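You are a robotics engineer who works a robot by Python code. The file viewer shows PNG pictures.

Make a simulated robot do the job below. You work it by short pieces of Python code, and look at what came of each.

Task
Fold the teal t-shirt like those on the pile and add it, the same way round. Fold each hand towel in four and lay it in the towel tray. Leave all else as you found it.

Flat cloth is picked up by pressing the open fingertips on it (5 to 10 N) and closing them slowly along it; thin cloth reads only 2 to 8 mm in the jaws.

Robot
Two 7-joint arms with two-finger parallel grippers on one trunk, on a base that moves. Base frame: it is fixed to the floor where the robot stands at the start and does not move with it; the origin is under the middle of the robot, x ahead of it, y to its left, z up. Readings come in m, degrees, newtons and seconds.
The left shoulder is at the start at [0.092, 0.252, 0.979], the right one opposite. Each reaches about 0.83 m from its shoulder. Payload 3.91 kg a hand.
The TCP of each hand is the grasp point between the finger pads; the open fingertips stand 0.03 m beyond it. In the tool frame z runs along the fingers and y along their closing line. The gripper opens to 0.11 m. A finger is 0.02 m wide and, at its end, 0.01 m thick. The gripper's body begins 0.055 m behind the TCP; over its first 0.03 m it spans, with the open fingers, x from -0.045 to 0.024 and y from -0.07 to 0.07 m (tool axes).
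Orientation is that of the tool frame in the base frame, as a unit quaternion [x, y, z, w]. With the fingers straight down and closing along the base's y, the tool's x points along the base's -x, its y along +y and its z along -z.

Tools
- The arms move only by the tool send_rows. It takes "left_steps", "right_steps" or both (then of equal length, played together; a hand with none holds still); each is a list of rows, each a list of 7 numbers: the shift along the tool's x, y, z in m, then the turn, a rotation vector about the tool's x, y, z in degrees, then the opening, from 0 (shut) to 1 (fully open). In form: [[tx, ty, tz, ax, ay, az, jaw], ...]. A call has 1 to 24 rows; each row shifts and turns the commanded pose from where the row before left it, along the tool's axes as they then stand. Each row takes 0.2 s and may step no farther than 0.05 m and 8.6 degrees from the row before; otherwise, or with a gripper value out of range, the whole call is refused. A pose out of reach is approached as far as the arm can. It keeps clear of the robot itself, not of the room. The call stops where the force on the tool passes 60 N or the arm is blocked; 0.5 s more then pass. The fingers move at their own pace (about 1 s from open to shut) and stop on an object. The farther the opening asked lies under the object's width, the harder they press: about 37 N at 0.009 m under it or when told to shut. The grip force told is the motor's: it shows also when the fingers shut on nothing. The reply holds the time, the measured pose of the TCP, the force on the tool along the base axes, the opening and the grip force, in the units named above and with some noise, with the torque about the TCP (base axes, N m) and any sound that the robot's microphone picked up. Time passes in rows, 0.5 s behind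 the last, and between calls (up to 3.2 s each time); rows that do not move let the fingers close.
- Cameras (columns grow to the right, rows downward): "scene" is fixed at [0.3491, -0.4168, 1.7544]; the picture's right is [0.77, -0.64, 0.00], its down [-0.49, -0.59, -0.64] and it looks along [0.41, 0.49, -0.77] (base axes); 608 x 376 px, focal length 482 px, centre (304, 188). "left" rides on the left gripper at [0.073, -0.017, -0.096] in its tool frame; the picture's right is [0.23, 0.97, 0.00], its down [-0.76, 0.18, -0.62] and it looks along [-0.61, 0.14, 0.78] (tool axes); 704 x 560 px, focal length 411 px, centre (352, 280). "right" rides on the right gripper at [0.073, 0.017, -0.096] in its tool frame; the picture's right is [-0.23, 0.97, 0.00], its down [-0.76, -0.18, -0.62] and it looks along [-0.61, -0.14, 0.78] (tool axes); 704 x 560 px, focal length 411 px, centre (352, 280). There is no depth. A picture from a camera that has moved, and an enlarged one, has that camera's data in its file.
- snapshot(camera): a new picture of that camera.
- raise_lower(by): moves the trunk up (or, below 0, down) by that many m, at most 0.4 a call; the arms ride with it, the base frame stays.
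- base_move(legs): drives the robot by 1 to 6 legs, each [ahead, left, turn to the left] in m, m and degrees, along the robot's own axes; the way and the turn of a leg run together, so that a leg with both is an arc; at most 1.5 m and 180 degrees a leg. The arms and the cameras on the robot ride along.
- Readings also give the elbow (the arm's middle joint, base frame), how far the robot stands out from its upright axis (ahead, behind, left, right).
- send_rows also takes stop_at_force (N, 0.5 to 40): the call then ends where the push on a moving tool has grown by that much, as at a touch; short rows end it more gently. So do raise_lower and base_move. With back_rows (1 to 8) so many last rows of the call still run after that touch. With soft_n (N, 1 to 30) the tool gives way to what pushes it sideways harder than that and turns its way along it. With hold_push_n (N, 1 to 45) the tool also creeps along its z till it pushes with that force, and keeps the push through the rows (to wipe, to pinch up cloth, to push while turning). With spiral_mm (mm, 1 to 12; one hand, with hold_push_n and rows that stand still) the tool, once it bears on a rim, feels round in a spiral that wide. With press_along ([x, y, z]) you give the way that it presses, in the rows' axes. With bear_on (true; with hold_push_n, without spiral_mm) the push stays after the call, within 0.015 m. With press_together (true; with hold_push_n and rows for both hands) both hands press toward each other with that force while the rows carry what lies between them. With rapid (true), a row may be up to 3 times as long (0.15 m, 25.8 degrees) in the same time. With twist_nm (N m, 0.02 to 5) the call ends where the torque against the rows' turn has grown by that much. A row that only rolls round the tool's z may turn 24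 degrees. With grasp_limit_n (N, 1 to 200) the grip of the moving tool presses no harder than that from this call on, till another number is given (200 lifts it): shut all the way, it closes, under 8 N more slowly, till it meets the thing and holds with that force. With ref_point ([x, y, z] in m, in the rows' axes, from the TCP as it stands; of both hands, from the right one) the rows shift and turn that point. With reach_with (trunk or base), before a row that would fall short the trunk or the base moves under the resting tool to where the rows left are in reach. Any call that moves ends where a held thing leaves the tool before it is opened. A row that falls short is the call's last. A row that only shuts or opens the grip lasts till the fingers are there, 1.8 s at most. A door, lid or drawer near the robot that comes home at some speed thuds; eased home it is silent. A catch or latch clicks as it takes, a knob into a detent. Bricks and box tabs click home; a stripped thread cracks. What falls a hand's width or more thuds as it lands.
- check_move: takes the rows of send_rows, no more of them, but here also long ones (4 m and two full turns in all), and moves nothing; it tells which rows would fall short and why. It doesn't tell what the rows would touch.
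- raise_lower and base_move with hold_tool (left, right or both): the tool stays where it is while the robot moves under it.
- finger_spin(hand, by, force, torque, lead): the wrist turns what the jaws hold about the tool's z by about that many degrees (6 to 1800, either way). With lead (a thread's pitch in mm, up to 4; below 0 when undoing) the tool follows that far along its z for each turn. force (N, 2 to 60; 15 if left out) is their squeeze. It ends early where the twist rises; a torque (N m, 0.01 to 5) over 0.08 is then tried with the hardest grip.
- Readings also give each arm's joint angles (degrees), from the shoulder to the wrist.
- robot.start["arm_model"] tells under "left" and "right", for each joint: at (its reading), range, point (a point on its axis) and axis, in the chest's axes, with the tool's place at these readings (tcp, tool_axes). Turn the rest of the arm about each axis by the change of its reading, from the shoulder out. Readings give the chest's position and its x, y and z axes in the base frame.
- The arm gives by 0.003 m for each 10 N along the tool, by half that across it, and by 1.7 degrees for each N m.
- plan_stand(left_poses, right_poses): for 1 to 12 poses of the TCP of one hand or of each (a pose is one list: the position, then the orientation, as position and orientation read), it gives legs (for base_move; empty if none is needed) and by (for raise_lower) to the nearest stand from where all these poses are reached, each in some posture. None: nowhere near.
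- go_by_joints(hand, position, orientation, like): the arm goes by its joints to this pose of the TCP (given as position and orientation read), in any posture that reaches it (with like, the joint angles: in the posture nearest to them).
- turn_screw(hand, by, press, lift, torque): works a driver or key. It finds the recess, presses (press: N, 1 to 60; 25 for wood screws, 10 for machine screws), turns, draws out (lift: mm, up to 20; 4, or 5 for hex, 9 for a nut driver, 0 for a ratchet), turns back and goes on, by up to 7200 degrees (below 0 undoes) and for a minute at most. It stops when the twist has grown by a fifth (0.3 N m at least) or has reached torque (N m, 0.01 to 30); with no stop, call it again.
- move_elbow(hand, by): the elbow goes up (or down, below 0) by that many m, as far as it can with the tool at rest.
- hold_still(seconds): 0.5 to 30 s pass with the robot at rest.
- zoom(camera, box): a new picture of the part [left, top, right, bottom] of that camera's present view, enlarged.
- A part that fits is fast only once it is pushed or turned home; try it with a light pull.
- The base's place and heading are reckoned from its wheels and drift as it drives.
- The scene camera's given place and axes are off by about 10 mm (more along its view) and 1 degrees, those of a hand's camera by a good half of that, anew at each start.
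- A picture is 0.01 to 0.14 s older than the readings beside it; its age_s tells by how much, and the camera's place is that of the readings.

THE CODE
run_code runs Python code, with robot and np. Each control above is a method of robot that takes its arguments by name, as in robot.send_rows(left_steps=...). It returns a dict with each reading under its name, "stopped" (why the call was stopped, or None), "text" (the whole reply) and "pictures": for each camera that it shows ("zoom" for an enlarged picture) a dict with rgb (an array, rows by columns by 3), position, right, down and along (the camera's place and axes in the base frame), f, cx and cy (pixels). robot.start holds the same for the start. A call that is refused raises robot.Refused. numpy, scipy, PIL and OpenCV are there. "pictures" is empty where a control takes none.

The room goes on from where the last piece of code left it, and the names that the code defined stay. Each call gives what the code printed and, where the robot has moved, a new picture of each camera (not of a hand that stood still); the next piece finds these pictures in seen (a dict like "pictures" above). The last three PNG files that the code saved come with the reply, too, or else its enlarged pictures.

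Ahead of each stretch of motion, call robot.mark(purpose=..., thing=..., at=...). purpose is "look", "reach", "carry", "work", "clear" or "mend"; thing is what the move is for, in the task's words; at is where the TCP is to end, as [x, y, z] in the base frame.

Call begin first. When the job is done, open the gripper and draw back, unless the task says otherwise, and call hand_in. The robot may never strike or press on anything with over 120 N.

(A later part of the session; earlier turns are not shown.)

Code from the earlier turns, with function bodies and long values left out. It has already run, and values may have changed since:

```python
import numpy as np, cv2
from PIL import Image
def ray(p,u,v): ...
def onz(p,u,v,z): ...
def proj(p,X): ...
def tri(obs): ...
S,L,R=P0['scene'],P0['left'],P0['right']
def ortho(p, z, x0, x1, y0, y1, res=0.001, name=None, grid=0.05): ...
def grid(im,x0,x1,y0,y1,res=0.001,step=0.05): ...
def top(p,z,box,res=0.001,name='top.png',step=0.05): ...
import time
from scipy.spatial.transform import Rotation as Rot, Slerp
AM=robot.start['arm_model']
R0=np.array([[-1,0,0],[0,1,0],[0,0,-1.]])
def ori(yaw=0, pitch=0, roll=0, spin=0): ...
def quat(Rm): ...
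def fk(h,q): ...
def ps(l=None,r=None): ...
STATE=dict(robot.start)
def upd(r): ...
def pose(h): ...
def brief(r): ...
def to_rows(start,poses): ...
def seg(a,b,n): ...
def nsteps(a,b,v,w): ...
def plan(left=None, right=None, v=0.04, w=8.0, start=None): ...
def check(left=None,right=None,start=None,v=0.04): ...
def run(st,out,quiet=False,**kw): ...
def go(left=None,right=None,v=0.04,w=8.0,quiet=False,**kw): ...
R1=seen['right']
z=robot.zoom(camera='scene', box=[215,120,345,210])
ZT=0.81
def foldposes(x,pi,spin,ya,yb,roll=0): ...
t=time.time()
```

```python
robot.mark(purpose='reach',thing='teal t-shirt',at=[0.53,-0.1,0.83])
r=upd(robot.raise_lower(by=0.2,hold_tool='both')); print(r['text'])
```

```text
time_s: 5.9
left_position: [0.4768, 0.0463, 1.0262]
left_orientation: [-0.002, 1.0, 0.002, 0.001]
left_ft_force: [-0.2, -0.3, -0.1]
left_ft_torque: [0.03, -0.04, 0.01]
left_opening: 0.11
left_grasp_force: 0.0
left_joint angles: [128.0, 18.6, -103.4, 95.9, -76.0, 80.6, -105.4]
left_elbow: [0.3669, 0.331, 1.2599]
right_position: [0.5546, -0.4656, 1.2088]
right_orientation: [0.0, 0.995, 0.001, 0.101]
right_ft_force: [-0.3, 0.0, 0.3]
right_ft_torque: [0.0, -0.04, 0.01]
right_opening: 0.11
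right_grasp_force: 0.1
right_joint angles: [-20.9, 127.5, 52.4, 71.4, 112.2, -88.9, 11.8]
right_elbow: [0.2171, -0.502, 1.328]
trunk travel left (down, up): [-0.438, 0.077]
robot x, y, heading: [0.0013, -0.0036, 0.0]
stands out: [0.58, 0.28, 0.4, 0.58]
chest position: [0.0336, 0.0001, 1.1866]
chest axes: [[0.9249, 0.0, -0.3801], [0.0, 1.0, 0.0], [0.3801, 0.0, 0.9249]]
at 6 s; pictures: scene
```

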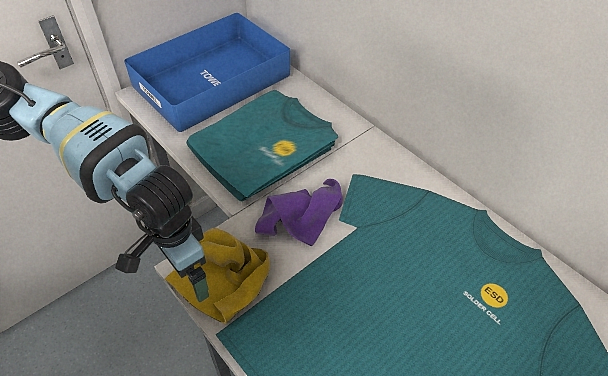

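```python
import scipy; print(scipy.__version__)
def skew(a): return np.array([[0,-a[2],a[1]],[a[2],0,-a[0]],[-a[1],a[0],0]])
def rod(a,th):
    K=skew(a); th=np.asarray(th)[...,None,None]
    return np.eye(3)+np.sin(th)*K+(1-np.cos(th))*(K@K)
def sub1(a,p,q):
    p=p-(p@a)[...,None]*a; q=q-(q@a)[...,None]*a
    return np.arctan2(np.cross(p,q)@a,(p*q).sum(-1))
def dav(Rm,a1,a2,a3,s):
    # Rm = rot(a1,t1) rot(a2,t2) rot(a3,t3)
    v=Rm@a3; d=v@a1
    A=a1@(a3-(a3@a2)*a2); B=a1@np.cross(a2,a3); D=(a1@a2)*(a2@a3)
    t2=np.arctan2(B,A)+s*np.arccos(np.clip((d-D)/np.hypot(A,B),-1,1))
    R2=rod(a2,t2); t1=sub1(a1,R2@a3,v)
    R3=np.swapaxes(rod(a1,t1)@R2,-1,-2)@Rm
    t3=sub1(a3,np.broadcast_to(a2,v.shape),R3@a2)
    return np.stack([t1,t2,t3],-1)
class Arm:
    def __init__(s,h):
        m=AM[h]; s.h=h; s.a=[np.array(x)/np.linalg.norm(x) for x in m['axis']]; s.p=np.array(m['point']); s.at=np.array(m['at']); s.rng=np.array(m['range'])
        s.S=s.p[1]; s.E=s.p[3]; s.W=s.p[5]; s.T=Rot.from_matrix(np.array(m['tool_axes']).T).as_matrix()
        s.q4=np.linspace(12,144,265); w=s.E+rod(s.a[3],np.radians(s.q4-s.at[3]))@(s.W-s.E); s.d=np.linalg.norm(w-s.S,axis=1)
        s.psi=np.radians(np.arange(0,360,5.))
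    def ik(s,p,Rm):
        # chest frame; gives q (n,7), margin, elbow, wrist
        W=p-0.19*Rm[:,2]; d=np.linalg.norm(W-s.S)
        if d>s.d.max() or d<s.d.min(): return None
        q4=np.interp(-d,-s.d,s.q4); R4=rod(s.a[3],np.radians(q4-s.at[3])); w0=s.E+R4@(s.W-s.E)-s.S
        u=(W-s.S)/d; u0=w0/np.linalg.norm(w0); ax=np.cross(u0,u); n=np.linalg.norm(ax)
        Rs=rod(u,s.psi)@rod(ax/max(n,1e-9),np.arctan2(n,u0@u))
        Rw=np.swapaxes(Rs@R4,1,2)@(Rm@s.T.T); E=s.S+Rs@(s.E-s.S); Q=[]
        for s1 in (1,-1):
            t=dav(Rs,*s.a[:3],s1)
            for s2 in (1,-1):
                Q.append(np.concatenate([np.degrees(t),np.full((len(t),1),q4-s.at[3]),np.degrees(dav(Rw,*s.a[4:],s2))],1)+s.at)
        Q=np.concatenate(Q); mid=s.rng.mean(1); Q=(Q-mid+180)%360-180+mid
        mg=np.minimum(Q-s.rng[:,0],s.rng[:,1]-Q).min(1)
        return Q,mg,np.tile(E,(4,1)),W
ARM={h:Arm(h) for h in ('left','right')}
print(ARM['left'].d[[0,10,20,40,60,100,-1]])
def chest(base,by):
    # by measured from the start height
    tilt=np.interp(by,[-0.238,0,0.2,0.277],[54,36.85,22.34,16.7]); x=np.interp(by,[-0.238,0,0.2,0.277],[0.11,0.0755,0.033,0.012]); z=0.9911+by*0.9775
    Rz=Rot.from_euler('z',base[2],degrees=True).as_matrix()
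    return np.array([base[0],base[1],0])+Rz@np.array([x,0,z]), Rz@Rot.from_euler('y',tilt,degrees=True).as_matrix()
def ikw(h,ch,p,Rm):
    c,C=ch; o=ARM[h].ik(C.T@(np.array(p)-c),C.T@Rm)
    if o is None: return None
    Q,mg,E,W=o; return Q,mg,E@C.T+c,C@W+c
ch=chest((0,0,0),0.2)
for h in ('left','right'):
    Q,mg,E,W=ikw(h,ch,*pose(h)); i=np.abs(Q-STATE[h+'_joint angles']).max(1).argmin(); print(np.round(Q[i]),E[i],STATE[h+'_joint angles'],(mg>0).sum())
# probe the self-collision boundary in front of the chest with check_move
for z in (0.83,1.0,1.1):
  for y in (0.0,0.2):
    for x in (0.12,0.18,0.24,0.3):
        st,out=plan(left=[((x,y,z),ori(0,-25))],v=0.1)
        r=robot.check_move(left_steps=to_rows(st['left'],out['left'])); print(x,y,z,r['text'][:200])
```

```text
1.16.1
[0.64283458 0.64191072 0.63976688 0.63183794 0.61910843 0.57967327
 0.25596643]
[ 130.   18. -106.   96.  -74.   79. -106.] [0.36429253 0.32841033 1.26833587] [128.0, 18.6, -103.4, 95.9, -76.0, 80.6, -105.4] 40
[-21. 128.  52.  71. 112. -89.  12.] [ 0.21692089 -0.50079848  1.32859372] [-20.9, 127.5, 52.4, 71.4, 112.2, -88.9, 11.8] 88
0.12 0.0 0.83 every row is in reach
0.18 0.0 0.83 every row is in reach
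0.24 0.0 0.83 every row is in reach
0.3 0.0 0.83 every row is in reach
0.12 0.2 0.83 left hand would fall short: row 5 (row 5: joint 4 at its end (1 is at the shoulder); short by 0.086 m and 5.0 degrees; the last pose is in reach with the trunk moved by 0.05 m; with reach_with the rob
0.18 0.2 0.83 every row is in reach
0.24 0.2 0.83 every row is in reach
0.3 0.2 0.83 every row is in reach
0.12 0.0 1.0 left hand would fall short: row 4 (row 4: the arm would meet the robot's body; short by 0.083 m and 6.0 degrees; no clear posture reaches the last pose from here; it does with the base -0.071 m ahead 
0.18 0.0 1.0 left hand would fall short: row 4 (row 4: the arm would meet the robot's body; short by 0.011 m and 1.0 degrees; the last pose is in reach with the trunk moved by 0.05 m; with reach_with the robot loo
0.24 0.0 1.0 every row is in reach
0.3 0.0 1.0 every row is in reach
0.12 0.2 1.0 left hand would fall short: row 3, 4 (row 3: joint 4 at its end (1 is at the shoulder); short by 0.025 m and 1.0 degrees; the last pose is in reach with the trunk moved by -0.4 m; with reach_with the 
0.18 0.2 1.0 left hand would fall short: row 4 (row 4: joint 4 at its end (1 is at the shoulder); short by 0.055 m and 4.0 degrees; the last pose is in reach with the trunk moved by -0.35 m; with reach_with the ro
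0.24 0.2 1.0 every row is in reach
0.3 0.2 1.0 every row is in reach
0.12 0.0 1.1 left hand would fall short: row 3, 4 (row 3: the arm would meet the robot's body; short by 0.027 m and 2.0 degrees; no clear posture reaches the last pose from here; it does with the base 0.0 m ahead 
0.18 0.0 1.1 left hand would fall short: row 4 (row 4: the arm would meet the robot's body; short by 0.056 m and 4.0 degrees; the last pose is in reach with the trunk moved by 0.05 m; with reach_with the robot loo
0.24 0.0 1.1 every row is in reach
0.3 0.0 1.1 every row is in reach
0.12 0.2 1.1 left hand would fall short: row 3, 4 (row 3: the arm would meet the robot's body; short by 0.029 m and 2.0 degrees; the last pose is in reach with the trunk moved by -0.3 m; with reach_with the robot 
0.18 0.2 1.1 left hand would fall short: row 4 (row 4: the arm would meet the robot's body; short by 0.06 m and 4.0 degrees; the last pose is in reach with the trunk moved by -0.3 m; with reach_with the robot look
0.24 0.2 1.1 every row is in reach
0.3 0.2 1.1 every row is in reach
at 6 s; pictures: scene
```

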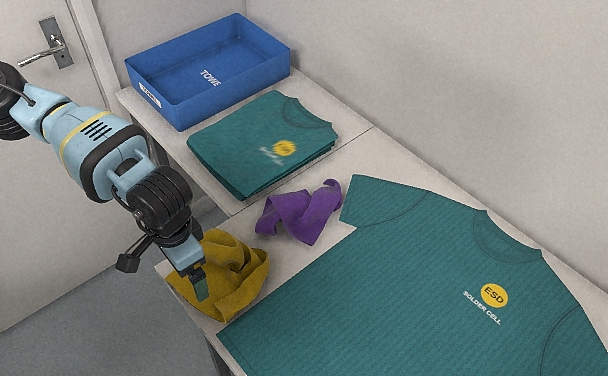

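```python
ZT=0.803
def boxdist(P,lo,hi): return np.linalg.norm(np.maximum(np.maximum(lo-P,P-hi),0),axis=-1)
def bodyd(Pc):
    return np.minimum(boxdist(Pc,np.array([-0.1,-0.14,-0.3]),np.array([0.11,0.14,0.08])),boxdist(Pc,np.array([-0.08,-0.14,0.1]),np.array([0.07,0.14,0.42])))
def score(h,ch,p,Rm,ret=False):
    c,C=ch; pc=C.T@(np.array(p)-c); Rc=C.T@Rm; A=ARM[h]
    o=A.ik(pc,Rc)
    if o is None: return -1.0 if not ret else None
    Q,mg,E,W=o
    hp=np.array([pc-0.1*Rc[:,2],W,pc+Rc@np.array([0.06,0,-0.1])]); hd=(bodyd(hp)-np.array([0.07,0.06,0.04])).min()
    ad=np.minimum.reduce([bodyd(E+(W-E)*t) for t in (0,0.33,0.66)]+[bodyd(A.S+(E-A.S)*0.6)])-0.06
    reach=0.64-np.linalg.norm(W-A.S)
    ez=(E@C.T+c)[:,2]-0.9
    s=np.minimum.reduce([mg/300.,ad,ez,np.full_like(mg,min(hd,reach))])
    if ret: return Q,s,E@C.T+c,C@W+c
    return s.max()
def pathscore(h,ch,poses):
    m=1
    for p,Rm in poses:
        m=min(m,score(h,ch,p,Rm))
        if m<-0.03: break
    return m
import itertools
t=time.time(); RES={}
for name,(ya,yb,yg) in (('L',(-0.06,-0.36,-0.10)),('R',(-0.34,-0.06,-0.34))):
  for far in ('right','left'):
    near='left' if far=='right' else 'right'; res=[]
    for by in (0.12,0.2,0.27):
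     for bx in (0.3,0.35,0.4,0.44):
      for byy in (-0.08,-0.15,-0.22,-0.29,-0.36,-0.43):
       for hd in ((0,15,30,45,60) if far=='right' else (0,-15,-30,-45,-60)):
        ch=chest((bx,byy,hd),by)
        sf=max((min(score(far,ch,(1.09,ya,ZT+0.025),ori(0,pf)),max(score(far,ch,(1.09,yb,ZT+0.29),ori(0,pf+d)) for d in (0,15))),pf) for pf in (35,))
        if sf[0]<-0.01: continue
        sn=max((min(score(near,ch,(0.54,ya,ZT+0.03),ori(0,pn)),score(near,ch,(0.54,yb,ZT+0.29),ori(0,pn))),pn) for pn in (0,-20,-40))
        res.append((round(min(sf[0],sn[0]),3),by,bx,byy,hd,round(sf[0],3),round(sn[0],3),sn[1]))
    res.sort(reverse=True); RES[name,far]=res; print(name,far,len(res)); [print('  ',x) for x in res[:6]]
print(time.time()-t)
```

```text
L right 198
   (np.float64(-0.004), 0.12, 0.4, -0.15, 0, np.float64(0.012), np.float64(-0.004), -40)
   (np.float64(-0.007), 0.12, 0.35, -0.22, 15, np.float64(-0.002), np.float64(-0.007), -40)
   (np.float64(-0.009), 0.2, 0.44, -0.15, 0, np.float64(0.012), np.float64(-0.009), -40)
   (np.float64(-0.016), 0.27, 0.44, -0.15, 60, np.float64(0.047), np.float64(-0.016), 0)
   (np.float64(-0.016), 0.27, 0.4, -0.43, 60, np.float64(0.001), np.float64(-0.016), -40)
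   (np.float64(-0.018), 0.12, 0.35, -0.29, 30, np.float64(0.02), np.float64(-0.018), -40)
L left 293
   (np.float64(0.028), 0.2, 0.4, -0.08, -30, np.float64(0.036), np.float64(0.028), -40)
   (np.float64(0.019), 0.27, 0.4, -0.08, -30, np.float64(0.019), np.float64(0.036), -40)
   (np.float64(0.016), 0.27, 0.44, -0.08, -30, np.float64(0.044), np.float64(0.016), -40)
   (np.float64(0.012), 0.27, 0.3, -0.08, -45, np.float64(0.018), np.float64(0.012), 0)
   (np.float64(0.01), 0.12, 0.35, -0.08, -30, np.float64(0.01), np.float64(0.019), -40)
   (np.float64(0.009), 0.2, 0.4, -0.15, -15, np.float64(0.024), np.float64(0.009), -40)
R right 249
   (np.float64(0.047), 0.27, 0.35, -0.43, 60, np.float64(0.049), np.float64(0.047), 0)
   (np.float64(0.046), 0.2, 0.44, -0.43, 45, np.float64(0.051), np.float64(0.046), -40)
   (np.float64(0.041), 0.27, 0.4, -0.43, 60, np.float64(0.078), np.float64(0.041), -20)
   (np.float64(0.039), 0.27, 0.44, -0.43, 60, np.float64(0.095), np.float64(0.039), -20)
   (np.float64(0.033), 0.27, 0.44, -0.43, 45, np.float64(0.033), np.float64(0.06), -40)
   (np.float64(0.032), 0.2, 0.4, -0.43, 60, np.float64(0.096), np.float64(0.032), -20)
R left 260
   (np.float64(-0.015), 0.2, 0.4, -0.29, 0, np.float64(-0.0), np.float64(-0.015), -40)
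   (np.float64(-0.015), 0.12, 0.4, -0.29, 0, np.float64(0.033), np.float64(-0.015), -40)
   (np.float64(-0.018), 0.2, 0.4, -0.22, -15, np.float64(0.025), np.float64(-0.018), -40)
   (np.float64(-0.018), 0.12, 0.35, -0.22, -15, np.float64(0.021), np.float64(-0.018), -40)
   (np.float64(-0.019), 0.12, 0.44, -0.29, 0, np.float64(0.067), np.float64(-0.019), -40)
   (np.float64(-0.019), 0.12, 0.4, -0.22, -15, np.float64(0.06), np.float64(-0.019), -40)
9.15855097770691
at 6 s; pictures: none, as the robot has not moved
```

```python
def orw(pitch=0,roll=0,yaw=1.5,spin=0):
    # pitch about y first, then roll about the fold line (x); roll>0: fingers point to +y
    return (Rot.from_euler('z',yaw,degrees=True)*Rot.from_euler('x',roll,degrees=True)*Rot.from_euler('y',-pitch,degrees=True)).as_matrix()@R0@Rot.from_euler('z',spin,degrees=True).as_matrix()
def tip(p,Rm): return (np.array(p,float)-0.03*Rm[:,2],Rm)
LEGS=np.array([[0.53,0.19],[0.56,-0.685]])
def sidepath(x,yg,sg,pi,dpi,roll,trav,end):
    # sg=+1: flap on the +y side
    return [tip((x,yg,ZT+0.005),orw(pi)), tip((x,yg-sg*trav,ZT+0.25),orw(pi+dpi,-sg*roll)), tip((x,yg+sg*end,ZT+0.012),orw(pi,-sg*roll)), tip((x,yg-sg*trav/2,ZT+0.13),orw(pi+dpi/2,-sg*roll))]
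t=time.time()
for name,far,sg,yn,yf,end in (('L','left',1,-0.105,-0.09,0.02),('R','right',-1,-0.345,-0.33,-0.02)):
    near='left' if far=='right' else 'right'; res=[]
    for by in (0.2,):
     for bx in (0.25,0.28,0.31,0.34,0.37,0.4,0.43):
      for byy in np.arange(-0.52,0.1,0.03):
       if np.linalg.norm(LEGS-[bx,byy],axis=1).min()<0.335: continue
       if (name=='L' and byy<-0.2) or (name=='R' and byy>-0.3): continue
       for hd in (20,30,40,50,60,70):
        ch=chest((bx,byy,-sg*hd),by)
        sf=[pathscore(far,ch,sidepath(1.095,yf,sg,pf,10,20,0.26,end)) for pf in (20,30)]
        if max(sf)<0: continue
        sn=[pathscore(near,ch,sidepath(0.535,yn,sg,pn,-10,20,0.26,end)) for pn in (0,-15,-30)]
        res.append((round(float(min(max(sf),max(sn))),3),by,bx,round(float(byy),2),-sg*hd,np.round(sf,3),np.round(sn,3)))
    res.sort(key=lambda x:-x[0]); print(name,far,len(res)); [print('  ',x) for x in res[:10]]
print(time.time()-t)
```

```text
L left 163
   (0.008, 0.2, 0.31, -0.07, -30, array([-1.   ,  0.009]), array([ 0.008,  0.005, -0.002]))
   (0.007, 0.2, 0.4, -0.13, -20, array([0.052, 0.071]), array([-0.031, -0.024,  0.007]))
   (0.006, 0.2, 0.34, -0.1, -20, array([-1.   ,  0.006]), array([0.002, 0.014, 0.017]))
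   (0.004, 0.2, 0.37, -0.13, -20, array([0.028, 0.049]), array([-0.023,  0.002,  0.004]))
   (0.001, 0.2, 0.28, -0.04, -40, array([-1.   ,  0.011]), array([ 0.001, -0.01 , -0.026]))
   (0.001, 0.2, 0.34, -0.13, -20, array([0.005, 0.026]), array([-0.004, -0.   ,  0.001]))
   (-0.001, 0.2, 0.31, -0.13, -20, array([-1.   ,  0.002]), array([-0.002, -0.001, -0.004]))
   (-0.005, 0.2, 0.31, -0.1, -30, array([0.007, 0.028]), array([-0.005, -0.01 , -0.017]))
   (-0.006, 0.2, 0.34, -0.1, -30, array([0.031, 0.051]), array([-0.011, -0.006, -0.01 ]))
   (-0.007, 0.2, 0.28, -0.1, -30, array([-1.   ,  0.005]), array([-0.007, -0.014, -0.027]))
R right 154
   (0.029, 0.2, 0.4, -0.34, 20, array([0.02 , 0.039]), array([-1.   , -0.003,  0.029]))
   (0.028, 0.2, 0.4, -0.37, 30, array([0.043, 0.061]), array([-0.042, -0.002,  0.028]))
   (0.025, 0.2, 0.37, -0.37, 30, array([0.022, 0.041]), array([-0.018,  0.022,  0.025]))
   (0.023, 0.2, 0.31, -0.46, 50, array([0.005, 0.023]), array([ 0.024,  0.012, -0.004]))
   (0.023, 0.2, 0.37, -0.31, 20, array([0.017, 0.038]), array([-0.021,  0.014,  0.023]))
   (0.022, 0.2, 0.34, -0.43, 40, array([0.003, 0.022]), array([0.019, 0.028, 0.022]))
   (0.02, 0.2, 0.34, -0.37, 30, array([-0.  ,  0.02]), array([0.006, 0.024, 0.021]))
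   (0.02, 0.2, 0.4, -0.31, 20, array([0.04, 0.06]), array([-0.034, -0.013,  0.02 ]))
   (0.019, 0.2, 0.37, -0.4, 30, array([0.001, 0.019]), array([-0.004,  0.036,  0.038]))
   (0.019, 0.2, 0.37, -0.4, 40, array([0.046, 0.064]), array([-0.02 ,  0.019,  0.015]))
5.202858924865723
at 6 s; pictures: none, as the robot has not moved
```

```python
def Tb(b):
    return np.array([b[0],b[1],0.]),Rot.from_euler('z',b[2],degrees=True).as_matrix()
def virt(B,poses):
    t1,R1_=Tb(B); t0,R0_=Tb(STATE['robot x, y, heading'])
    return [(t0+R0_@R1_.T@(np.array(p[0])-t1),R0_@R1_.T@p[1]) for p in poses]
def vcheck(B,left=None,right=None,v=0.06,pr=True):
    st,out=plan(virt(B,left) if left else None,virt(B,right) if right else None,v=v,w=20)
    n=len(next(iter(out.values())))
    idx=list(range(n)) if n<=24 else list(np.round(np.linspace(0,n-1,24)).astype(int))
    r=robot.check_move(**{h+'_steps':to_rows(st[h],[out[h][i] for i in idx]) for h in out})
    if pr: print(B,n,r['text'][:600])
    return r['text']
def full(x,yg,sg,pi,dpi,roll,trav,end):
    a=sidepath(x,yg,sg,pi,dpi,roll,trav,end)
    return [tip((x,yg,ZT+0.1),orw(pi)),a[0],a[1],a[2]]
for B in ((0.31,-0.07,-30),(0.34,-0.1,-20),(0.34,-0.1,-25),(0.37,-0.12,-20),(0.34,-0.09,-30)):
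  for pn in (0,-15,-30):
    print(pn,end=' '); vcheck(B,left=full(1.095,-0.09,1,30,10,20,0.26,0.02),right=full(0.535,-0.105,1,pn,-10,20,0.26,0.02))
```

```text
0 (0.31, -0.07, -30) 27 right hand would fall short: row 8, 9, 10, 11, 12, 13, 14, 15, 16, 17, 18, 19, 20, 21, 22, 23, 24 (row 8: joint 2 at its end (1 is at the shoulder); short by 0.055 m and 2.0 degrees; no clear posture reaches the last pose from here; it does with the base 0.0 m ahead and 0.1 to the left; it does with the tool turned by [4.0, 14.0, -4.0] degrees about the base axes; with reach_with the robot looks for a place from which the rows are in reach)
-15 (0.31, -0.07, -30) 27 right hand would fall short: row 7, 8, 9, 10, 11, 12, 13, 14, 15, 16, 17, 18, 19, 20, 21, 22, 23, 24 (row 7: joint 2 at its end (1 is at the shoulder); short by 0.016 m and 1.0 degrees; no clear posture reaches the last pose from here; it does with the base 0.0 m ahead and 0.1 to the left; it does with the tool turned by [4.0, 13.0, -6.0] degrees about the base axes; with reach_with the robot looks for a place from which the rows are in reach)
-30 (0.31, -0.07, -30) 27 right hand would fall short: row 7, 8, 9, 10, 11, 12, 13, 14, 15, 16, 17, 18, 19, 20, 21, 22, 23, 24 (row 7: joint 2 at its end (1 is at the shoulder); short by 0.039 m and 3.0 degrees; no clear posture reaches the last pose from here; it does with the base 0.071 m ahead and 0.071 to the left; it does with the tool turned by [12.0, 5.0, -7.0] degrees about the base axes; with reach_with the robot looks for a place from which the rows are in reach)
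0 (0.34, -0.1, -20) 27 right hand would fall short: row 8, 9, 10, 11, 12, 13, 14, 15, 16, 17, 18, 19, 20, 21, 22, 23, 24 (row 8: joint 2 at its end (1 is at the shoulder); short by 0.042 m and 2.0 degrees; the last pose is in reach with the trunk moved by 0.05 m; with reach_with the robot looks for a place from which the rows are in reach)
-15 (0.34, -0.1, -20) 27 right hand would fall short: row 8, 9, 10, 11, 12, 13, 14, 15, 16, 17, 18, 19, 20, 21, 22, 23, 24 (row 8: joint 2 at its end (1 is at the shoulder); short by 0.052 m and 2.0 degrees; another posture of the arm reaches the last pose; with reach_with the robot looks for a place from which the rows are in reach)
-30 (0.34, -0.1, -20) 27 right hand would fall short: row 7, 8, 9, 10, 11, 12, 13, 14, 15, 16, 17, 18, 19, 20, 21, 22, 23, 24 (row 7: joint 2 at its end (1 is at the shoulder); short by 0.01 m and 1.0 degrees; another posture of the arm reaches the last pose; with reach_with the robot looks for a place from which the rows are in reach)
0 (0.34, -0.1, -25) 27 right hand would fall short: row 8, 9, 10, 11, 12, 13, 14, 15, 16, 17, 18, 19, 20, 21, 22, 23, 24 (row 8: joint 2 at its end (1 is at the shoulder); short by 0.057 m and 2.0 degrees; no clear posture reaches the last pose from here; it does with the base -0.071 m ahead and 0.071 to the left; it does with the tool turned by [5.0, 14.0, -4.0] degrees about the base axes; with reach_with the robot looks for a place from which the rows are in reach)
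-15 (0.34, -0.1, -25) 27 right hand would fall short: row 7, 8, 9, 10, 11, 12, 13, 14, 15, 16, 17, 18, 19, 20, 21, 22, 23, 24 (row 7: joint 2 at its end (1 is at the shoulder); short by 0.011 m and 1.0 degrees; no clear posture reaches the last pose from here; it does with the base 0.0 m ahead and 0.1 to the left; it does with the tool turned by [5.0, 13.0, -6.0] degrees about the base axes; with reach_with the robot looks for a place from which the rows are in reach)
-30 (0.34, -0.1, -25) 27 right hand would fall short: row 7, 8, 9, 10, 11, 12, 13, 14, 15, 16, 17, 18, 19, 20, 21, 22, 23, 24 (row 7: joint 2 at its end (1 is at the shoulder); short by 0.028 m and 2.0 degrees; no clear posture reaches the last pose from here; it does with the base 0.0 m ahead and 0.1 to the left; it does with the tool turned by [5.0, 11.0, -9.0] degrees about the base axes; with reach_with the robot looks for a place from which the rows are in reach)
0 (0.37, -0.12, -20) 28 right hand would fall short: row 8, 9, 10, 11, 12, 13, 14, 15, 16, 17, 18, 19, 20, 21, 22, 23, 24 (row 8: joint 2, 4 at its end (1 is at the shoulder); short by 0.015 m and 1.0 degrees; no clear posture reaches the last pose from here; it does with the base -0.071 m ahead and 0.071 to the left; it does with the tool turned by [12.0, 26.0, -7.0] degrees about the base axes; with reach_with the robot looks for a place from which the rows are in reach)
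-15 (0.37, -0.12, -20) 28 right hand would fall short: row 8, 9, 10, 11, 12, 13, 14, 15, 16, 17, 18, 19, 20, 21, 22, 23, 24 (row 8: joint 2 at its end (1 is at the shoulder); short by 0.022 m and 1.0 degrees; no clear posture reaches the last pose from here; it does with the base -0.071 m ahead and 0.071 to the left; it does with the tool turned by [6.0, 12.0, -6.0] degrees about the base axes; with reach_with the robot looks for a place from which the rows are in reach)
-30 (0.37, -0.12, -20) 28 right hand would fall short: row 8, 9, 10, 11, 12, 13, 14, 15, 16, 17, 18, 19, 20, 21, 22, 23, 24 (row 8: joint 2 at its end (1 is at the shoulder); short by 0.034 m and 2.0 degrees; no clear posture reaches the last pose from here; it does with the base 0.0 m ahead and 0.1 to the left; it does with the tool turned by [6.0, 11.0, -9.0] degrees about the base axes; with reach_with the robot looks for a place from which the rows are in reach)
0 (0.34, -0.09, -30) 27 right hand would fall short: row 8, 9, 10, 11, 12, 13, 14, 15, 16, 17, 18, 19, 20, 21, 22, 23, 24 (row 8: joint 2 at its end (1 is at the shoulder); short by 0.062 m and 3.0 degrees; no clear posture reaches the last pose from here; it does with the base -0.071 m ahead and 0.071 to the left; it does with the tool turned by [4.0, 14.0, -4.0] degrees about the base axes; with reach_with the robot looks for a place from which the rows are in reach)
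-15 (0.34, -0.09, -30) 27 right hand would fall short: row 7, 8, 9, 10, 11, 12, 13, 14, 15, 16, 17, 18, 19, 20, 21, 22, 23, 24 (row 7: joint 2 at its end (1 is at the shoulder); short by 0.019 m and 1.0 degrees; no clear posture reaches the last pose from here; it does with the base 0.0 m ahead and 0.1 to the left; it does with the tool turned by [4.0, 13.0, -6.0] degrees about the base axes; with reach_with the robot looks for a place from which the rows are in reach)
-30 (0.34, -0.09, -30) 27 right hand would fall short: row 7, 8, 9, 10, 11, 12, 13, 14, 15, 16, 17, 18, 19, 20, 21, 22, 23, 24 (row 7: joint 2 at its end (1 is at the shoulder); short by 0.039 m and 3.0 degrees; no clear posture reaches the last pose from here; it does with the base 0.0 m ahead and 0.1 to the left; it does with the tool turned by [12.0, 5.0, -7.0] degrees about the base axes; with reach_with the robot looks for a place from which the rows are in reach)
at 6 s; pictures: scene
```

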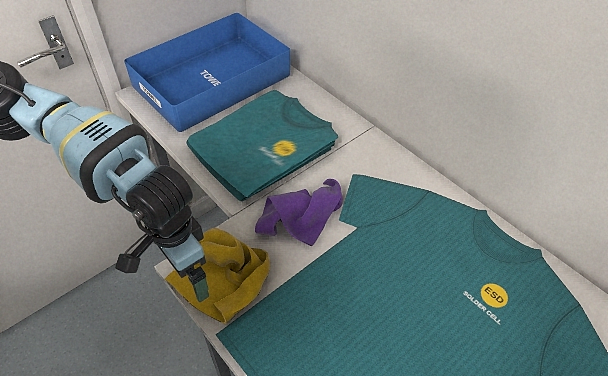

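```python
def dense(poses,v=0.04,w=8):
    out=[poses[0][:2]]
    for a,b in zip(poses[:-1],poses[1:]):
        a=(a[0],a[1],0);b=(b[0],b[1],0); out+=[x[:2] for x in seg(a,b,nsteps(a,b,v,w))]
    return out
def jpath(h,ch,poses,q0=None,maxd=28):
    # best bottleneck score over continuous joint paths
    L=[]
    for p,Rm in poses:
        o=score(h,ch,p,Rm,True)
        if o is None: return -1,None,None
        Q,s,E,W=o; k=s>-0.04
        if not k.any(): return -0.5,None,None
        L.append((Q[k],s[k],E[k],W))
    best=L[0][1].copy()
    if q0 is not None: best[np.abs(L[0][0]-q0).max(1)>maxd]=-1
    back=[]
    for a,b in zip(L[:-1],L[1:]):
        D=np.abs(a[0][:,None]-b[0][None]).max(2)
        M=np.where(D<maxd,np.minimum(best[:,None],b[1][None]),-1)
        i=(M-D*1e-6).argmax(0); back.append(i); best=M[i,np.arange(M.shape[1])]
    i=best.argmax(); sc=best[i]; idx=[i]
    for bk in back[::-1]: i=bk[i]; idx.append(i)
    idx=idx[::-1]
    return sc,np.array([l[0][i] for l,i in zip(L,idx)]),np.array([np.r_[l[2][i],l[3]] for l,i in zip(L,idx)])
np.set_printoptions(suppress=True,linewidth=160,precision=4)
for B in ((0.34,-0.1,-20),(0.31,-0.07,-30)):
    ch=chest(B,0.2)
    sc,Q,E=jpath('right',ch,dense(full(0.535,-0.105,1,-15,-10,20,0.26,0.02)))
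    print(B,sc); print(np.c_[np.round(Q),np.round(E,2)][::2])
    sc,Q,E=jpath('left',ch,dense(full(1.095,-0.09,1,30,10,20,0.26,0.02)))
    print(B,sc); print(np.c_[np.round(Q),np.round(E,2)][::2])
```

```text
(0.34, -0.1, -20) 0.014157187644631601
[[ 113.     -6.   -102.    116.    100.    -77.     99.      0.63   -0.4     1.17    0.59   -0.1     1.12]
 [ 110.     -9.   -111.    113.     95.    -69.     97.      0.63   -0.39    1.15    0.59   -0.1     1.05]
 [ 111.     -6.   -114.    115.     96.    -69.     96.      0.63   -0.41    1.16    0.6    -0.12    1.05]
 [ 118.      3.   -110.    122.    104.    -75.     93.      0.62   -0.46    1.2     0.6    -0.17    1.1 ]
 [ 124.     12.   -106.    126.    113.    -83.     89.      0.6    -0.5     1.24    0.61   -0.21    1.15]
 [ 130.     21.   -103.    128.    120.    -93.     84.      0.56   -0.55    1.27    0.62   -0.25    1.19]
 [ 135.     29.   -100.    128.    125.   -104.     79.      0.52   -0.58    1.29    0.63   -0.29    1.24]
 [ 122.     19.    -95.    127.    118.   -104.     91.      0.57   -0.54    1.23    0.62   -0.24    1.2 ]
 [ 109.      9.    -93.    124.    109.   -106.    100.      0.61   -0.49    1.16    0.61   -0.18    1.15]
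 [ 101.     -1.    -96.    117.    100.   -106.    103.      0.62   -0.43    1.11    0.6    -0.12    1.11]
 [  93.    -10.    -99.    107.     91.   -107.    104.      0.62   -0.38    1.07    0.6    -0.07    1.06]
 [  81.    -18.   -100.     95.     78.   -111.    100.      0.59   -0.32    1.02    0.59   -0.01    1.01]]
(0.34, -0.1, -20) 0.00632412041211583
[[ 108.     31.    -98.     70.   -119.     66.   -110.      0.81    0.15    1.15    0.99   -0.09    1.09]
 [ 101.     28.    -97.     65.   -123.     61.   -109.      0.8     0.14    1.12    0.99   -0.09    1.03]
 [ 101.     25.    -98.     62.   -124.     59.   -107.      0.8     0.12    1.11    0.98   -0.11    1.02]
 [ 106.     20.    -99.     61.   -121.     60.   -103.      0.8     0.09    1.14    0.97   -0.16    1.07]
 [ 110.     14.    -98.     57.   -119.     60.   -100.      0.8     0.05    1.16    0.97   -0.2     1.12]
 [ 114.      6.    -97.     48.   -116.     59.   -101.      0.79    0.01    1.18    0.96   -0.25    1.17]
 [ 117.     -7.    -94.     30.   -113.     57.   -106.      0.76   -0.06    1.2     0.95   -0.3     1.21]
 [ 114.      8.    -97.     52.   -116.     56.    -97.      0.79    0.02    1.19    0.96   -0.24    1.17]
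 [ 111.     19.    -99.     63.   -119.     53.    -94.      0.81    0.08    1.17    0.96   -0.18    1.12]
 [ 108.     27.   -100.     69.   -120.     49.    -95.      0.81    0.13    1.15    0.97   -0.12    1.08]
 [ 102.     34.    -99.     72.   -121.     45.    -99.      0.8     0.17    1.12    0.98   -0.07    1.04]
 [  96.     40.    -95.     71.   -119.     40.   -107.      0.79    0.21    1.1     0.98   -0.01    0.99]]
(0.31, -0.07, -30) 0.005145064169830155
[[  97.     -8.    -91.    108.    -89.     97.    -95.      0.54   -0.41    1.09    0.59   -0.1     1.12]
 [  91.     -7.    -97.    105.    -97.     94.    -98.      0.53   -0.41    1.06    0.59   -0.1     1.05]
 [ 108.     -8.   -110.    106.    -84.     77.    -99.      0.55   -0.41    1.14    0.6    -0.12    1.05]
 [ 125.     -4.   -115.    111.    -69.     72.   -105.      0.54   -0.43    1.24    0.6    -0.17    1.1 ]
 [ 135.      2.   -115.    114.    -61.     77.   -112.      0.51   -0.46    1.29    0.61   -0.21    1.15]
 [ 140.     10.   -114.    115.    -57.     88.   -117.      0.47   -0.49    1.32    0.62   -0.25    1.19]
 [ 144.     17.   -113.    113.    -56.     99.   -123.      0.44   -0.52    1.34    0.63   -0.29    1.24]
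 [ 129.     12.   -102.    114.    -64.    102.   -108.      0.49   -0.51    1.27    0.62   -0.24    1.2 ]
 [ 117.      3.    -99.    112.    -72.    103.    -99.      0.52   -0.47    1.2     0.61   -0.18    1.15]
 [ 106.     -5.    -98.    107.    -82.    107.    -93.      0.54   -0.42    1.14    0.6    -0.12    1.11]
 [  94.    -14.    -99.    100.    -93.    110.    -91.      0.54   -0.37    1.08    0.6    -0.07    1.06]
 [  82.    -21.   -100.     89.   -105.    113.    -94.      0.52   -0.31    1.02    0.59   -0.01    1.01]]
(0.31, -0.07, -30) 0.008663199552319978
[[ 105.     41.    -93.     71.   -121.     69.   -110.      0.81    0.16    1.14    0.99   -0.09    1.09]
 [  98.     38.    -92.     67.   -125.     63.   -109.      0.81    0.15    1.11    0.99   -0.09    1.03]
 [  98.     35.    -93.     64.   -126.     61.   -106.      0.81    0.13    1.11    0.98   -0.11    1.02]
 [ 104.     30.    -94.     63.   -124.     62.   -102.      0.81    0.1     1.13    0.97   -0.16    1.07]
 [ 109.     24.    -94.     58.   -122.     62.   -100.      0.81    0.06    1.16    0.97   -0.2     1.12]
 [ 112.     16.    -93.     49.   -120.     61.   -100.      0.8     0.01    1.18    0.96   -0.25    1.17]
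 [ 116.      4.    -91.     32.   -117.     59.   -105.      0.77   -0.05    1.2     0.95   -0.3     1.21]
 [ 113.     19.    -94.     54.   -120.     58.    -96.      0.8     0.03    1.18    0.96   -0.24    1.17]
 [ 110.     29.    -95.     65.   -121.     55.    -94.      0.81    0.09    1.16    0.96   -0.18    1.12]
 [ 105.     37.    -95.     71.   -123.     51.    -95.      0.81    0.14    1.14    0.97   -0.12    1.08]
 [  99.     44.    -93.     73.   -123.     46.    -98.      0.8     0.18    1.12    0.98   -0.07    1.04]
 [  91.     49.    -88.     73.   -121.     42.   -106.      0.79    0.21    1.09    0.98   -0.01    0.99]]
at 6 s; pictures: none, as the robot has not moved
```

```python
SREF=robot.snapshot(camera='scene')['pictures']['scene']
B1=(0.34,-0.095,-22)
preL=tip((0.93,-0.09,ZT+0.15),orw(15)); preR=tip((0.535,-0.105,ZT+0.13),orw(-15))
ch=chest(B1,0.2)
sc,Q,E=jpath('right',ch,dense([preR]+full(0.535,-0.105,1,-15,-10,12,0.26,0.0)[1:])); print(sc,np.round(Q[0]),np.round(Q[-1]))
vL=virt(B1,[preL])[0]; vR=virt(B1,[preR])[0]; print(vL[0],vR[0])
check(left=[(vL[0],vL[1],0.45)])
robot.mark(purpose='reach',thing='teal t-shirt',at=[float(x) for x in preL[0]])
r=go(left=[(vL[0],vL[1],0.45)])
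robot.mark(purpose='reach',thing='teal t-shirt',at=[float(x) for x in preR[0]])
try:
    r=upd(robot.go_by_joints(hand='right',position=[float(x) for x in vR[0]],orientation=quat(vR[1]),like=[113,-6,-102,116,100,-77,99])); print(r['text'])
except robot.Refused as e: print('refused',e)
```

```text
0.012314484295591031 [114.  -6. -97. 117. -77.  81. -82.] [ 110.  -19. -116.  104.  -81.   75.  -83.]
[0.5393 0.219  0.982 ] [0.193  0.0633 0.962 ]
every row is in reach
t=7.5 stopped=None base=[0.0013, -0.0036, 0.0]
 left: p=[0.5391, 0.2187, 0.9825] q=[-0.202, 0.97, 0.024, 0.129] F=[0.0, -0.3, 0.1] open=0.0499 grip=0.1 j=[129.1, 39.4, -114.4, 103.3, -95.8, 72.6, -92.1] elb=[0.3191, 0.4419, 1.2451]
 right: p=[0.5544, -0.466, 1.2106] q=[0.0, 0.995, 0.002, 0.102] F=[-0.1, 0.1, -0.1] open=0.11 grip=0.0 j=[-20.7, 127.5, 52.5, 71.2, 112.2, -89.1, 11.7] elb=[0.2169, -0.5011, 1.3281]
time_s: 13.5
left_position: [0.5391, 0.2186, 0.9828]
left_orientation: [-0.202, 0.97, 0.024, 0.129]
left_ft_force: [0.1, -0.2, 0.0]
left_ft_torque: [0.04, 0.02, 0.01]
left_opening: 0.0499
left_grasp_force: 0.0
left_joint angles: [129.1, 39.3, -114.4, 103.3, -95.8, 72.7, -92.1]
left_elbow: [0.3189, 0.4422, 1.2459]
right_position: [0.193, 0.0634, 0.962]
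right_orientation: [-0.201, 0.971, -0.029, -0.126]
right_ft_force: [0.3, -0.3, 0.1]
right_ft_torque: [0.03, 0.04, -0.01]
right_opening: 0.11
right_grasp_force: 0.0
right_joint angles: [114.1, -6.0, -96.9, 117.4, 103.1, -80.9, 97.8]
right_elbow: [0.38, -0.187, 1.1842]
trunk travel left (down, up): [-0.438, 0.077]
robot x, y, heading: [0.0013, -0.0036, 0.0]
stands out: [0.57, 0.28, 0.52, 0.31]
chest position: [0.0337, -0.0, 1.1861]
chest axes: [[0.9246, 0.0, -0.3809], [0.0, 1.0, -0.0001], [0.3809, 0.0001, 0.9246]]
at 14 s; pictures: scene, right, left
```

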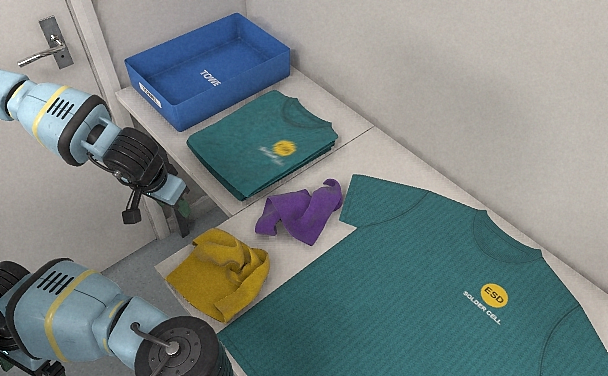

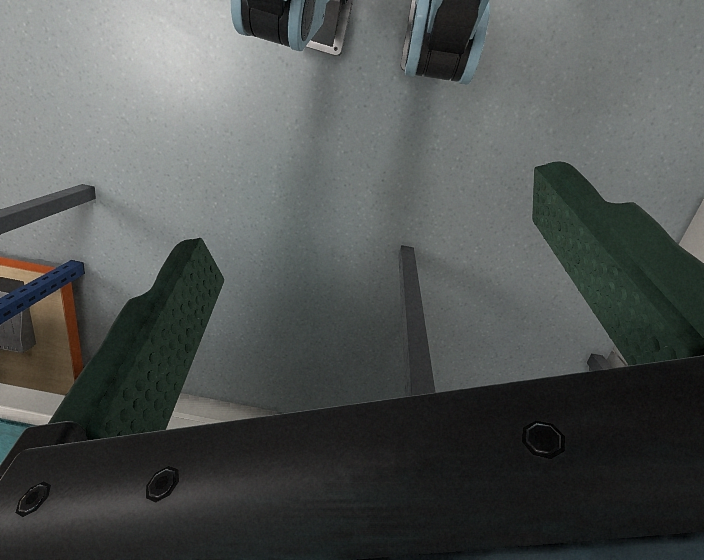

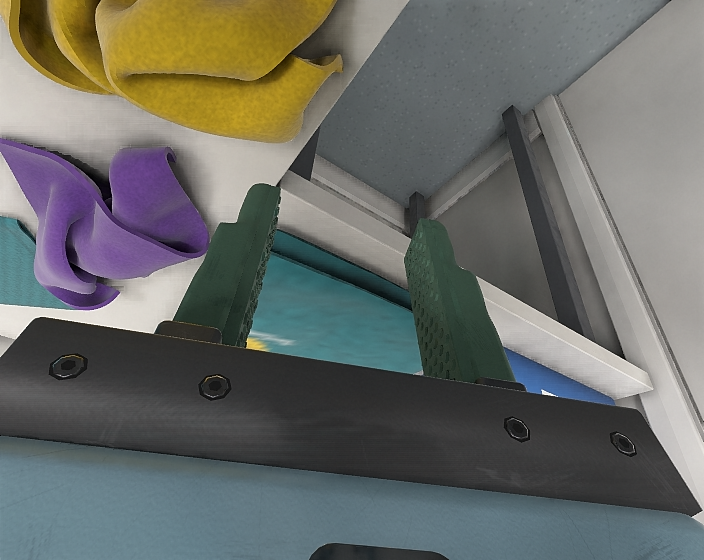

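```python
R2=seen['right']; L2=seen['left']; S2=seen['scene']
print(onz(R2,407,247,0),onz(R2,95,192,0),onz(R2,83,265,0), onz(R2,440,82,0.45),onz(R2,340,55,0.0), onz(L2,512,107,0))
def leg_to(B,frac=1.0):
    b=STATE['robot x, y, heading']; t0,R0_=Tb(b); d=(R0_.T@(np.array([B[0],B[1],0])-t0))[:2]*frac
    th=np.radians(B[2]-b[2])
    if abs(th)<1e-4: return [float(d[0]),float(d[1]),0.0]
    V=np.array([[np.sin(th),-(1-np.cos(th))],[1-np.cos(th),np.sin(th)]])/th
    a=np.linalg.solve(V,d); return [float(a[0]),float(a[1]),float(np.degrees(th))]
lg=leg_to(B1,0.6); print(lg)
r=upd(robot.base_move(legs=[lg])); print(r['text'])
```

```text
[0.5001 0.2135 0.    ] [ 0.5234 -0.6493  0.    ] [ 0.7538 -0.7012  0.    ] [0.1129 0.1356 0.45  ] [ 0.078  -0.0494  0.    ] [0.7317 0.8157 0.    ]
[0.21124555842052498, -0.015149122186141908, -22.0]
time_s: 15.6
left_position: [0.7923, -0.0567, 0.9823]
left_orientation: [-0.012, 0.991, -0.001, 0.13]
left_ft_force: [0.0, 0.2, 0.0]
left_ft_torque: [-0.01, 0.0, -0.01]
left_opening: 0.0499
left_grasp_force: 0.1
left_joint angles: [129.1, 39.3, -114.4, 103.3, -95.8, 72.7, -92.1]
left_elbow: [0.672, 0.2331, 1.2459]
right_position: [0.4132, -0.0699, 0.9617]
right_orientation: [-0.012, 0.991, -0.002, -0.13]
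right_ft_force: [0.3, 0.0, -0.2]
right_ft_torque: [0.0, 0.04, -0.01]
right_opening: 0.11
right_grasp_force: 0.1
right_joint angles: [113.9, -5.9, -96.9, 117.3, 103.1, -80.8, 97.6]
right_elbow: [0.4912, -0.373, 1.1841]
trunk travel left (down, up): [-0.438, 0.076]
robot x, y, heading: [0.2089, -0.0569, -22.2]
stands out: [0.57, 0.28, 0.52, 0.31]
chest position: [0.2419, -0.0687, 1.186]
chest axes: [[0.8561, -0.3487, -0.3815], [0.3772, 0.9261, 0.0], [0.3533, -0.1439, 0.9244]]
at 16 s; pictures: scene, right, left
```

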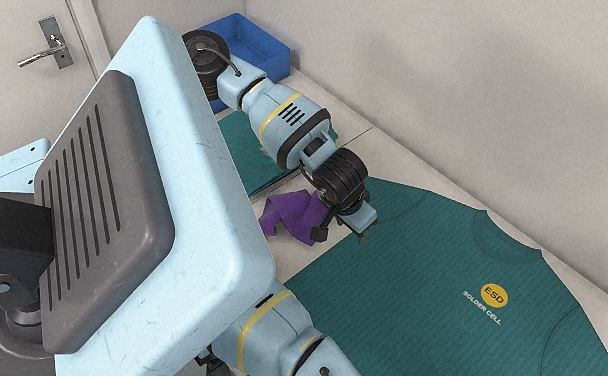

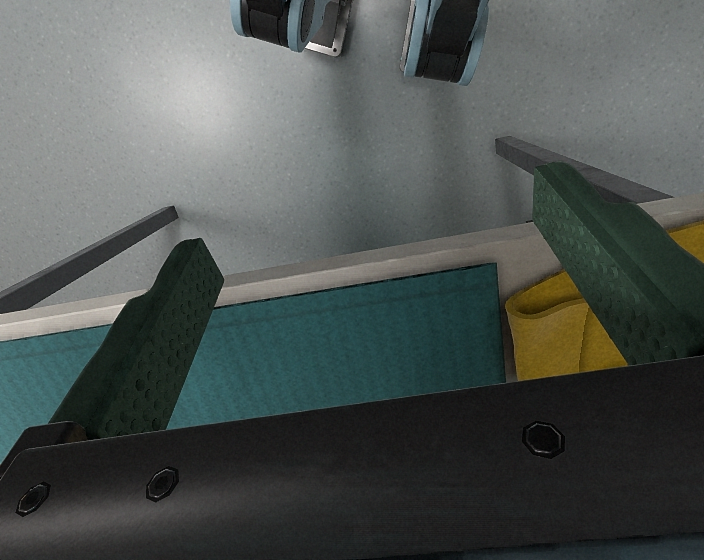

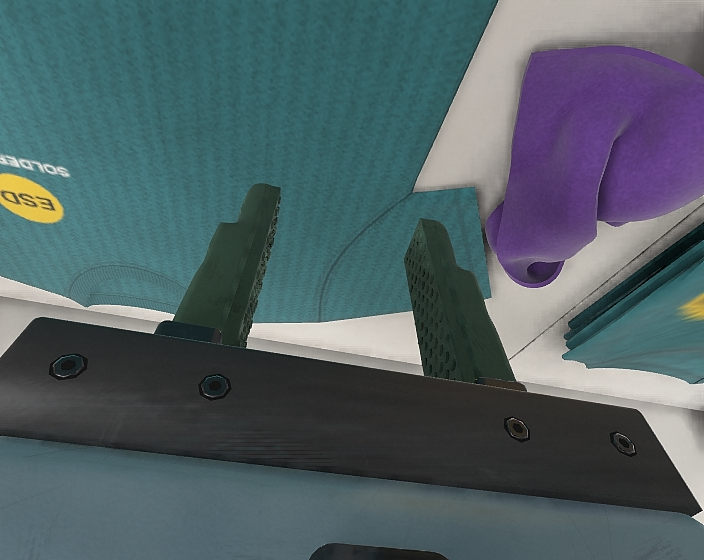

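```python
R3=seen['right']; L3=seen['left']
lg=leg_to((0.34,-0.095,STATE['robot x, y, heading'][2])); print(lg)
r=upd(robot.base_move(legs=[lg])); brief(r)
L4=r['pictures']['left']; R4=r['pictures']['right']
_=top(L4,ZT,(0.85,1.25,-0.45,0.25),0.0007,'t1.png')
_=top(R4,ZT,(0.4,0.75,-0.45,0.25),0.0007,'t2.png')
```

```text
[0.1357773676463739, 0.014259257870640238, 0.0]
t=17.5 stopped=None base=[0.3399, -0.0943, -21.9]
 left: p=[0.9228, -0.092, 0.9832] q=[-0.013, 0.991, -0.001, 0.131] F=[-0.3, -0.3, -0.4] open=0.0499 grip=0.1 j=[129.1, 39.3, -114.4, 103.3, -95.8, 72.7, -92.1] elb=[0.8021, 0.197, 1.2459]
 right: p=[0.5437, -0.1066, 0.962] q=[-0.013, 0.991, -0.003, -0.131] F=[0.1, -0.1, -0.2] open=0.11 grip=0.1 j=[113.9, -5.9, -96.9, 117.3, 103.1, -80.8, 97.6] elb=[0.6232, -0.4099, 1.184]
Traceback (most recent call last):
  File "code20", line 5, in <module>
    L4=r['pictures']['left']; R4=r['pictures']['right']
       ~~~~~~~~~~~~~^^^^^^^^
KeyError: 'left'
at 18 s; pictures: scene, right, left
```

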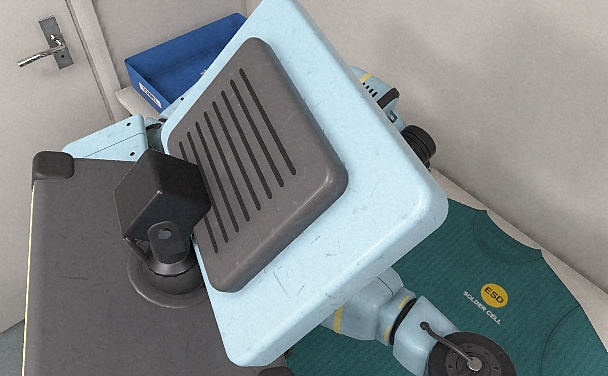

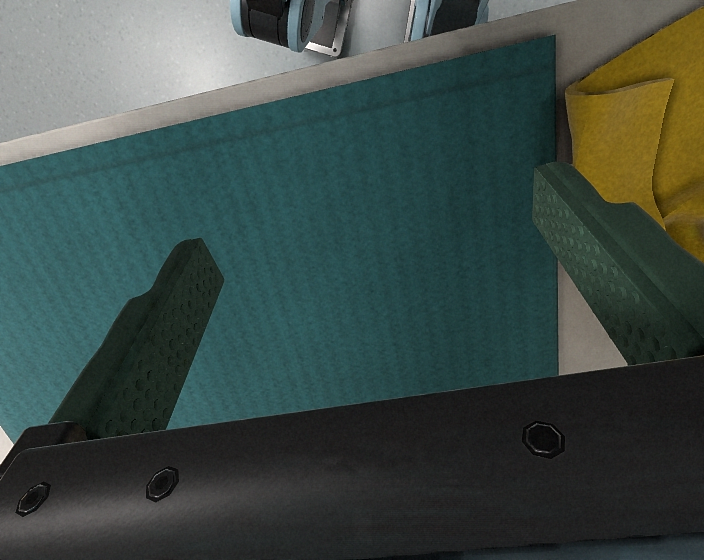

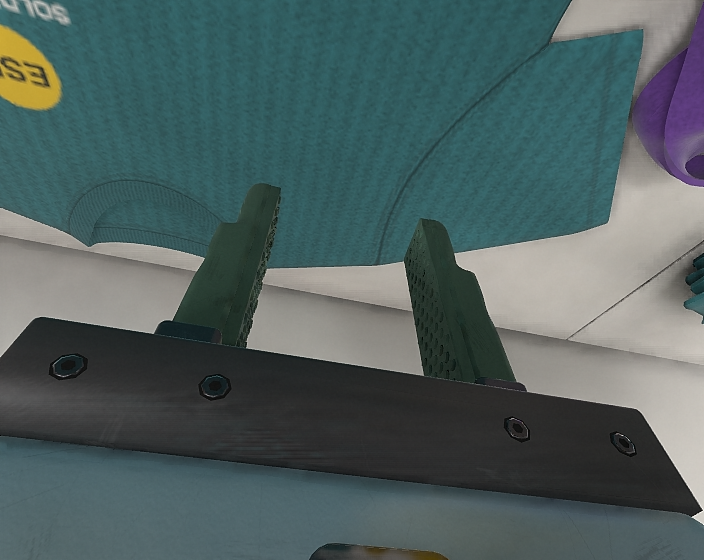

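```python
L4=seen['left']; R4=seen['right']
print('hem corner',tri([(R3,497,263),(R4,555,35)]), tri([(L,285,81),(R4,555,35)]))
print('armpit',tri([(L3,413,192),(L4,550,43)]),'sleeve low',tri([(L3,475,187),(L4,644,29)]),'sleeve tip',tri([(L3,491,297),(L4,609,222)]))
print('collar R',tri([(L3,85,307),(L4,90,247)]))
_=top(L4,ZT,(0.85,1.25,-0.45,0.25),0.0007,'t1.png')
_=top(R4,ZT,(0.4,0.75,-0.55,0.15),0.0007,'t2.png')
```

```text
hem corner (array([0.4858, 0.0073, 0.8059]), [array([1.1, 0.3]), array([-1.4, -0.1])]) (array([0.4846, 0.002 , 0.8182]), [array([1.4, 3.7]), array([-2.9, -3.7])])
armpit (array([0.9109, 0.013 , 0.7923]), [array([0.3, 0.2]), array([-0.4, -0.3])]) sleeve low (array([0.8896, 0.0573, 0.7945]), [array([0.2, 0.2]), array([-0.3, -0.3])]) sleeve tip (array([1.0185, 0.1427, 0.7981]), [array([0.3, 0.4]), array([-0.4, -0.5])])
collar R (array([ 1.2119, -0.3142,  0.7919]), [array([1., 0.]), array([-1.3, -0.2])])
at 18 s; pictures: t1.png, t2.png
```

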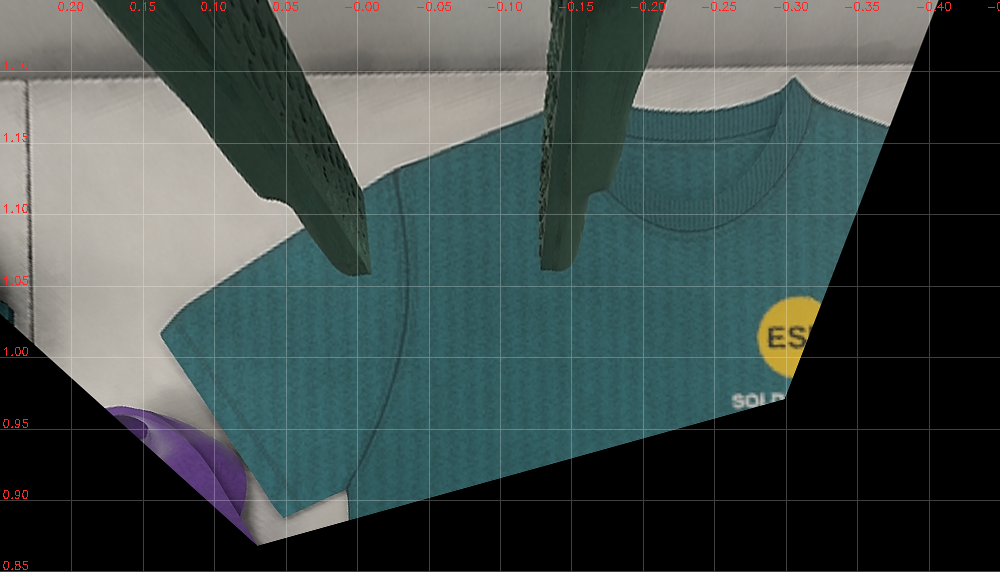

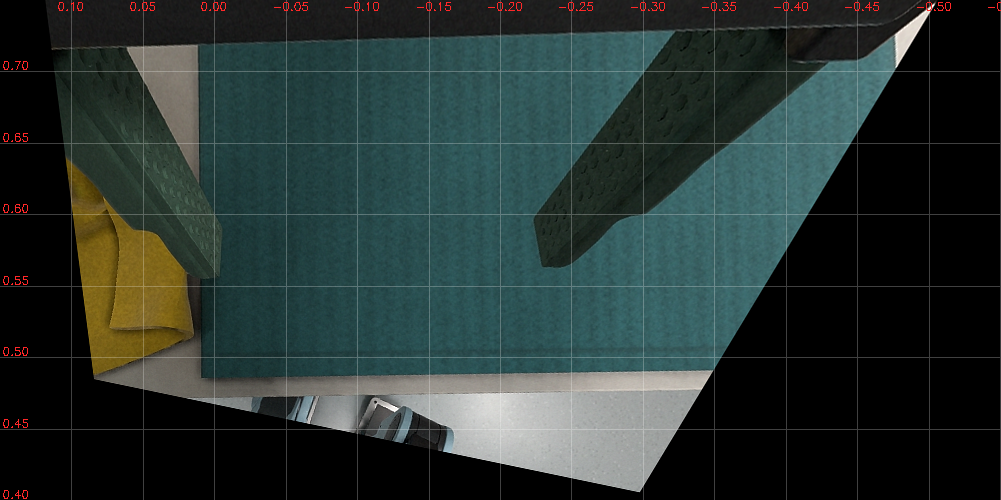

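```python
XF,XN=1.105,0.53; YF,YN=-0.092,-0.097
def orw(pitch=0,roll=0,yaw=0.6,spin=0):
    return (Rot.from_euler('z',yaw,degrees=True)*Rot.from_euler('x',roll,degrees=True)*Rot.from_euler('y',-pitch,degrees=True)).as_matrix()@R0@Rot.from_euler('z',spin,degrees=True).as_matrix()
def P1(XF,XN,pf=30,rf=20,rn=12,dpf=12):
    Lp=[tip((XF,YF,ZT+0.005),orw(pf)),tip((XF,YF-0.26,ZT+0.25),orw(pf+dpf,-rf)),tip((XF,YF+0.0,ZT+0.012),orw(pf,-rf))]
    Rp=[tip((XN,YN,ZT+0.005),orw(-15)),tip((XN,YN-0.26,ZT+0.25),orw(-25,-rn)),tip((XN,YN+0.0,ZT+0.012),orw(-15,-rn))]
    return Lp,Rp
for a in ((1.105,0.53),(1.095,0.53),(1.115,0.52)):
    Lp,Rp=P1(*a); print(a); check(left=Lp,right=Rp,v=0.05)
```

```text
(1.105, 0.53)
every row is in reach
(1.095, 0.53)
every row is in reach
(1.115, 0.52)
every row is in reach
at 18 s; pictures: scene
```

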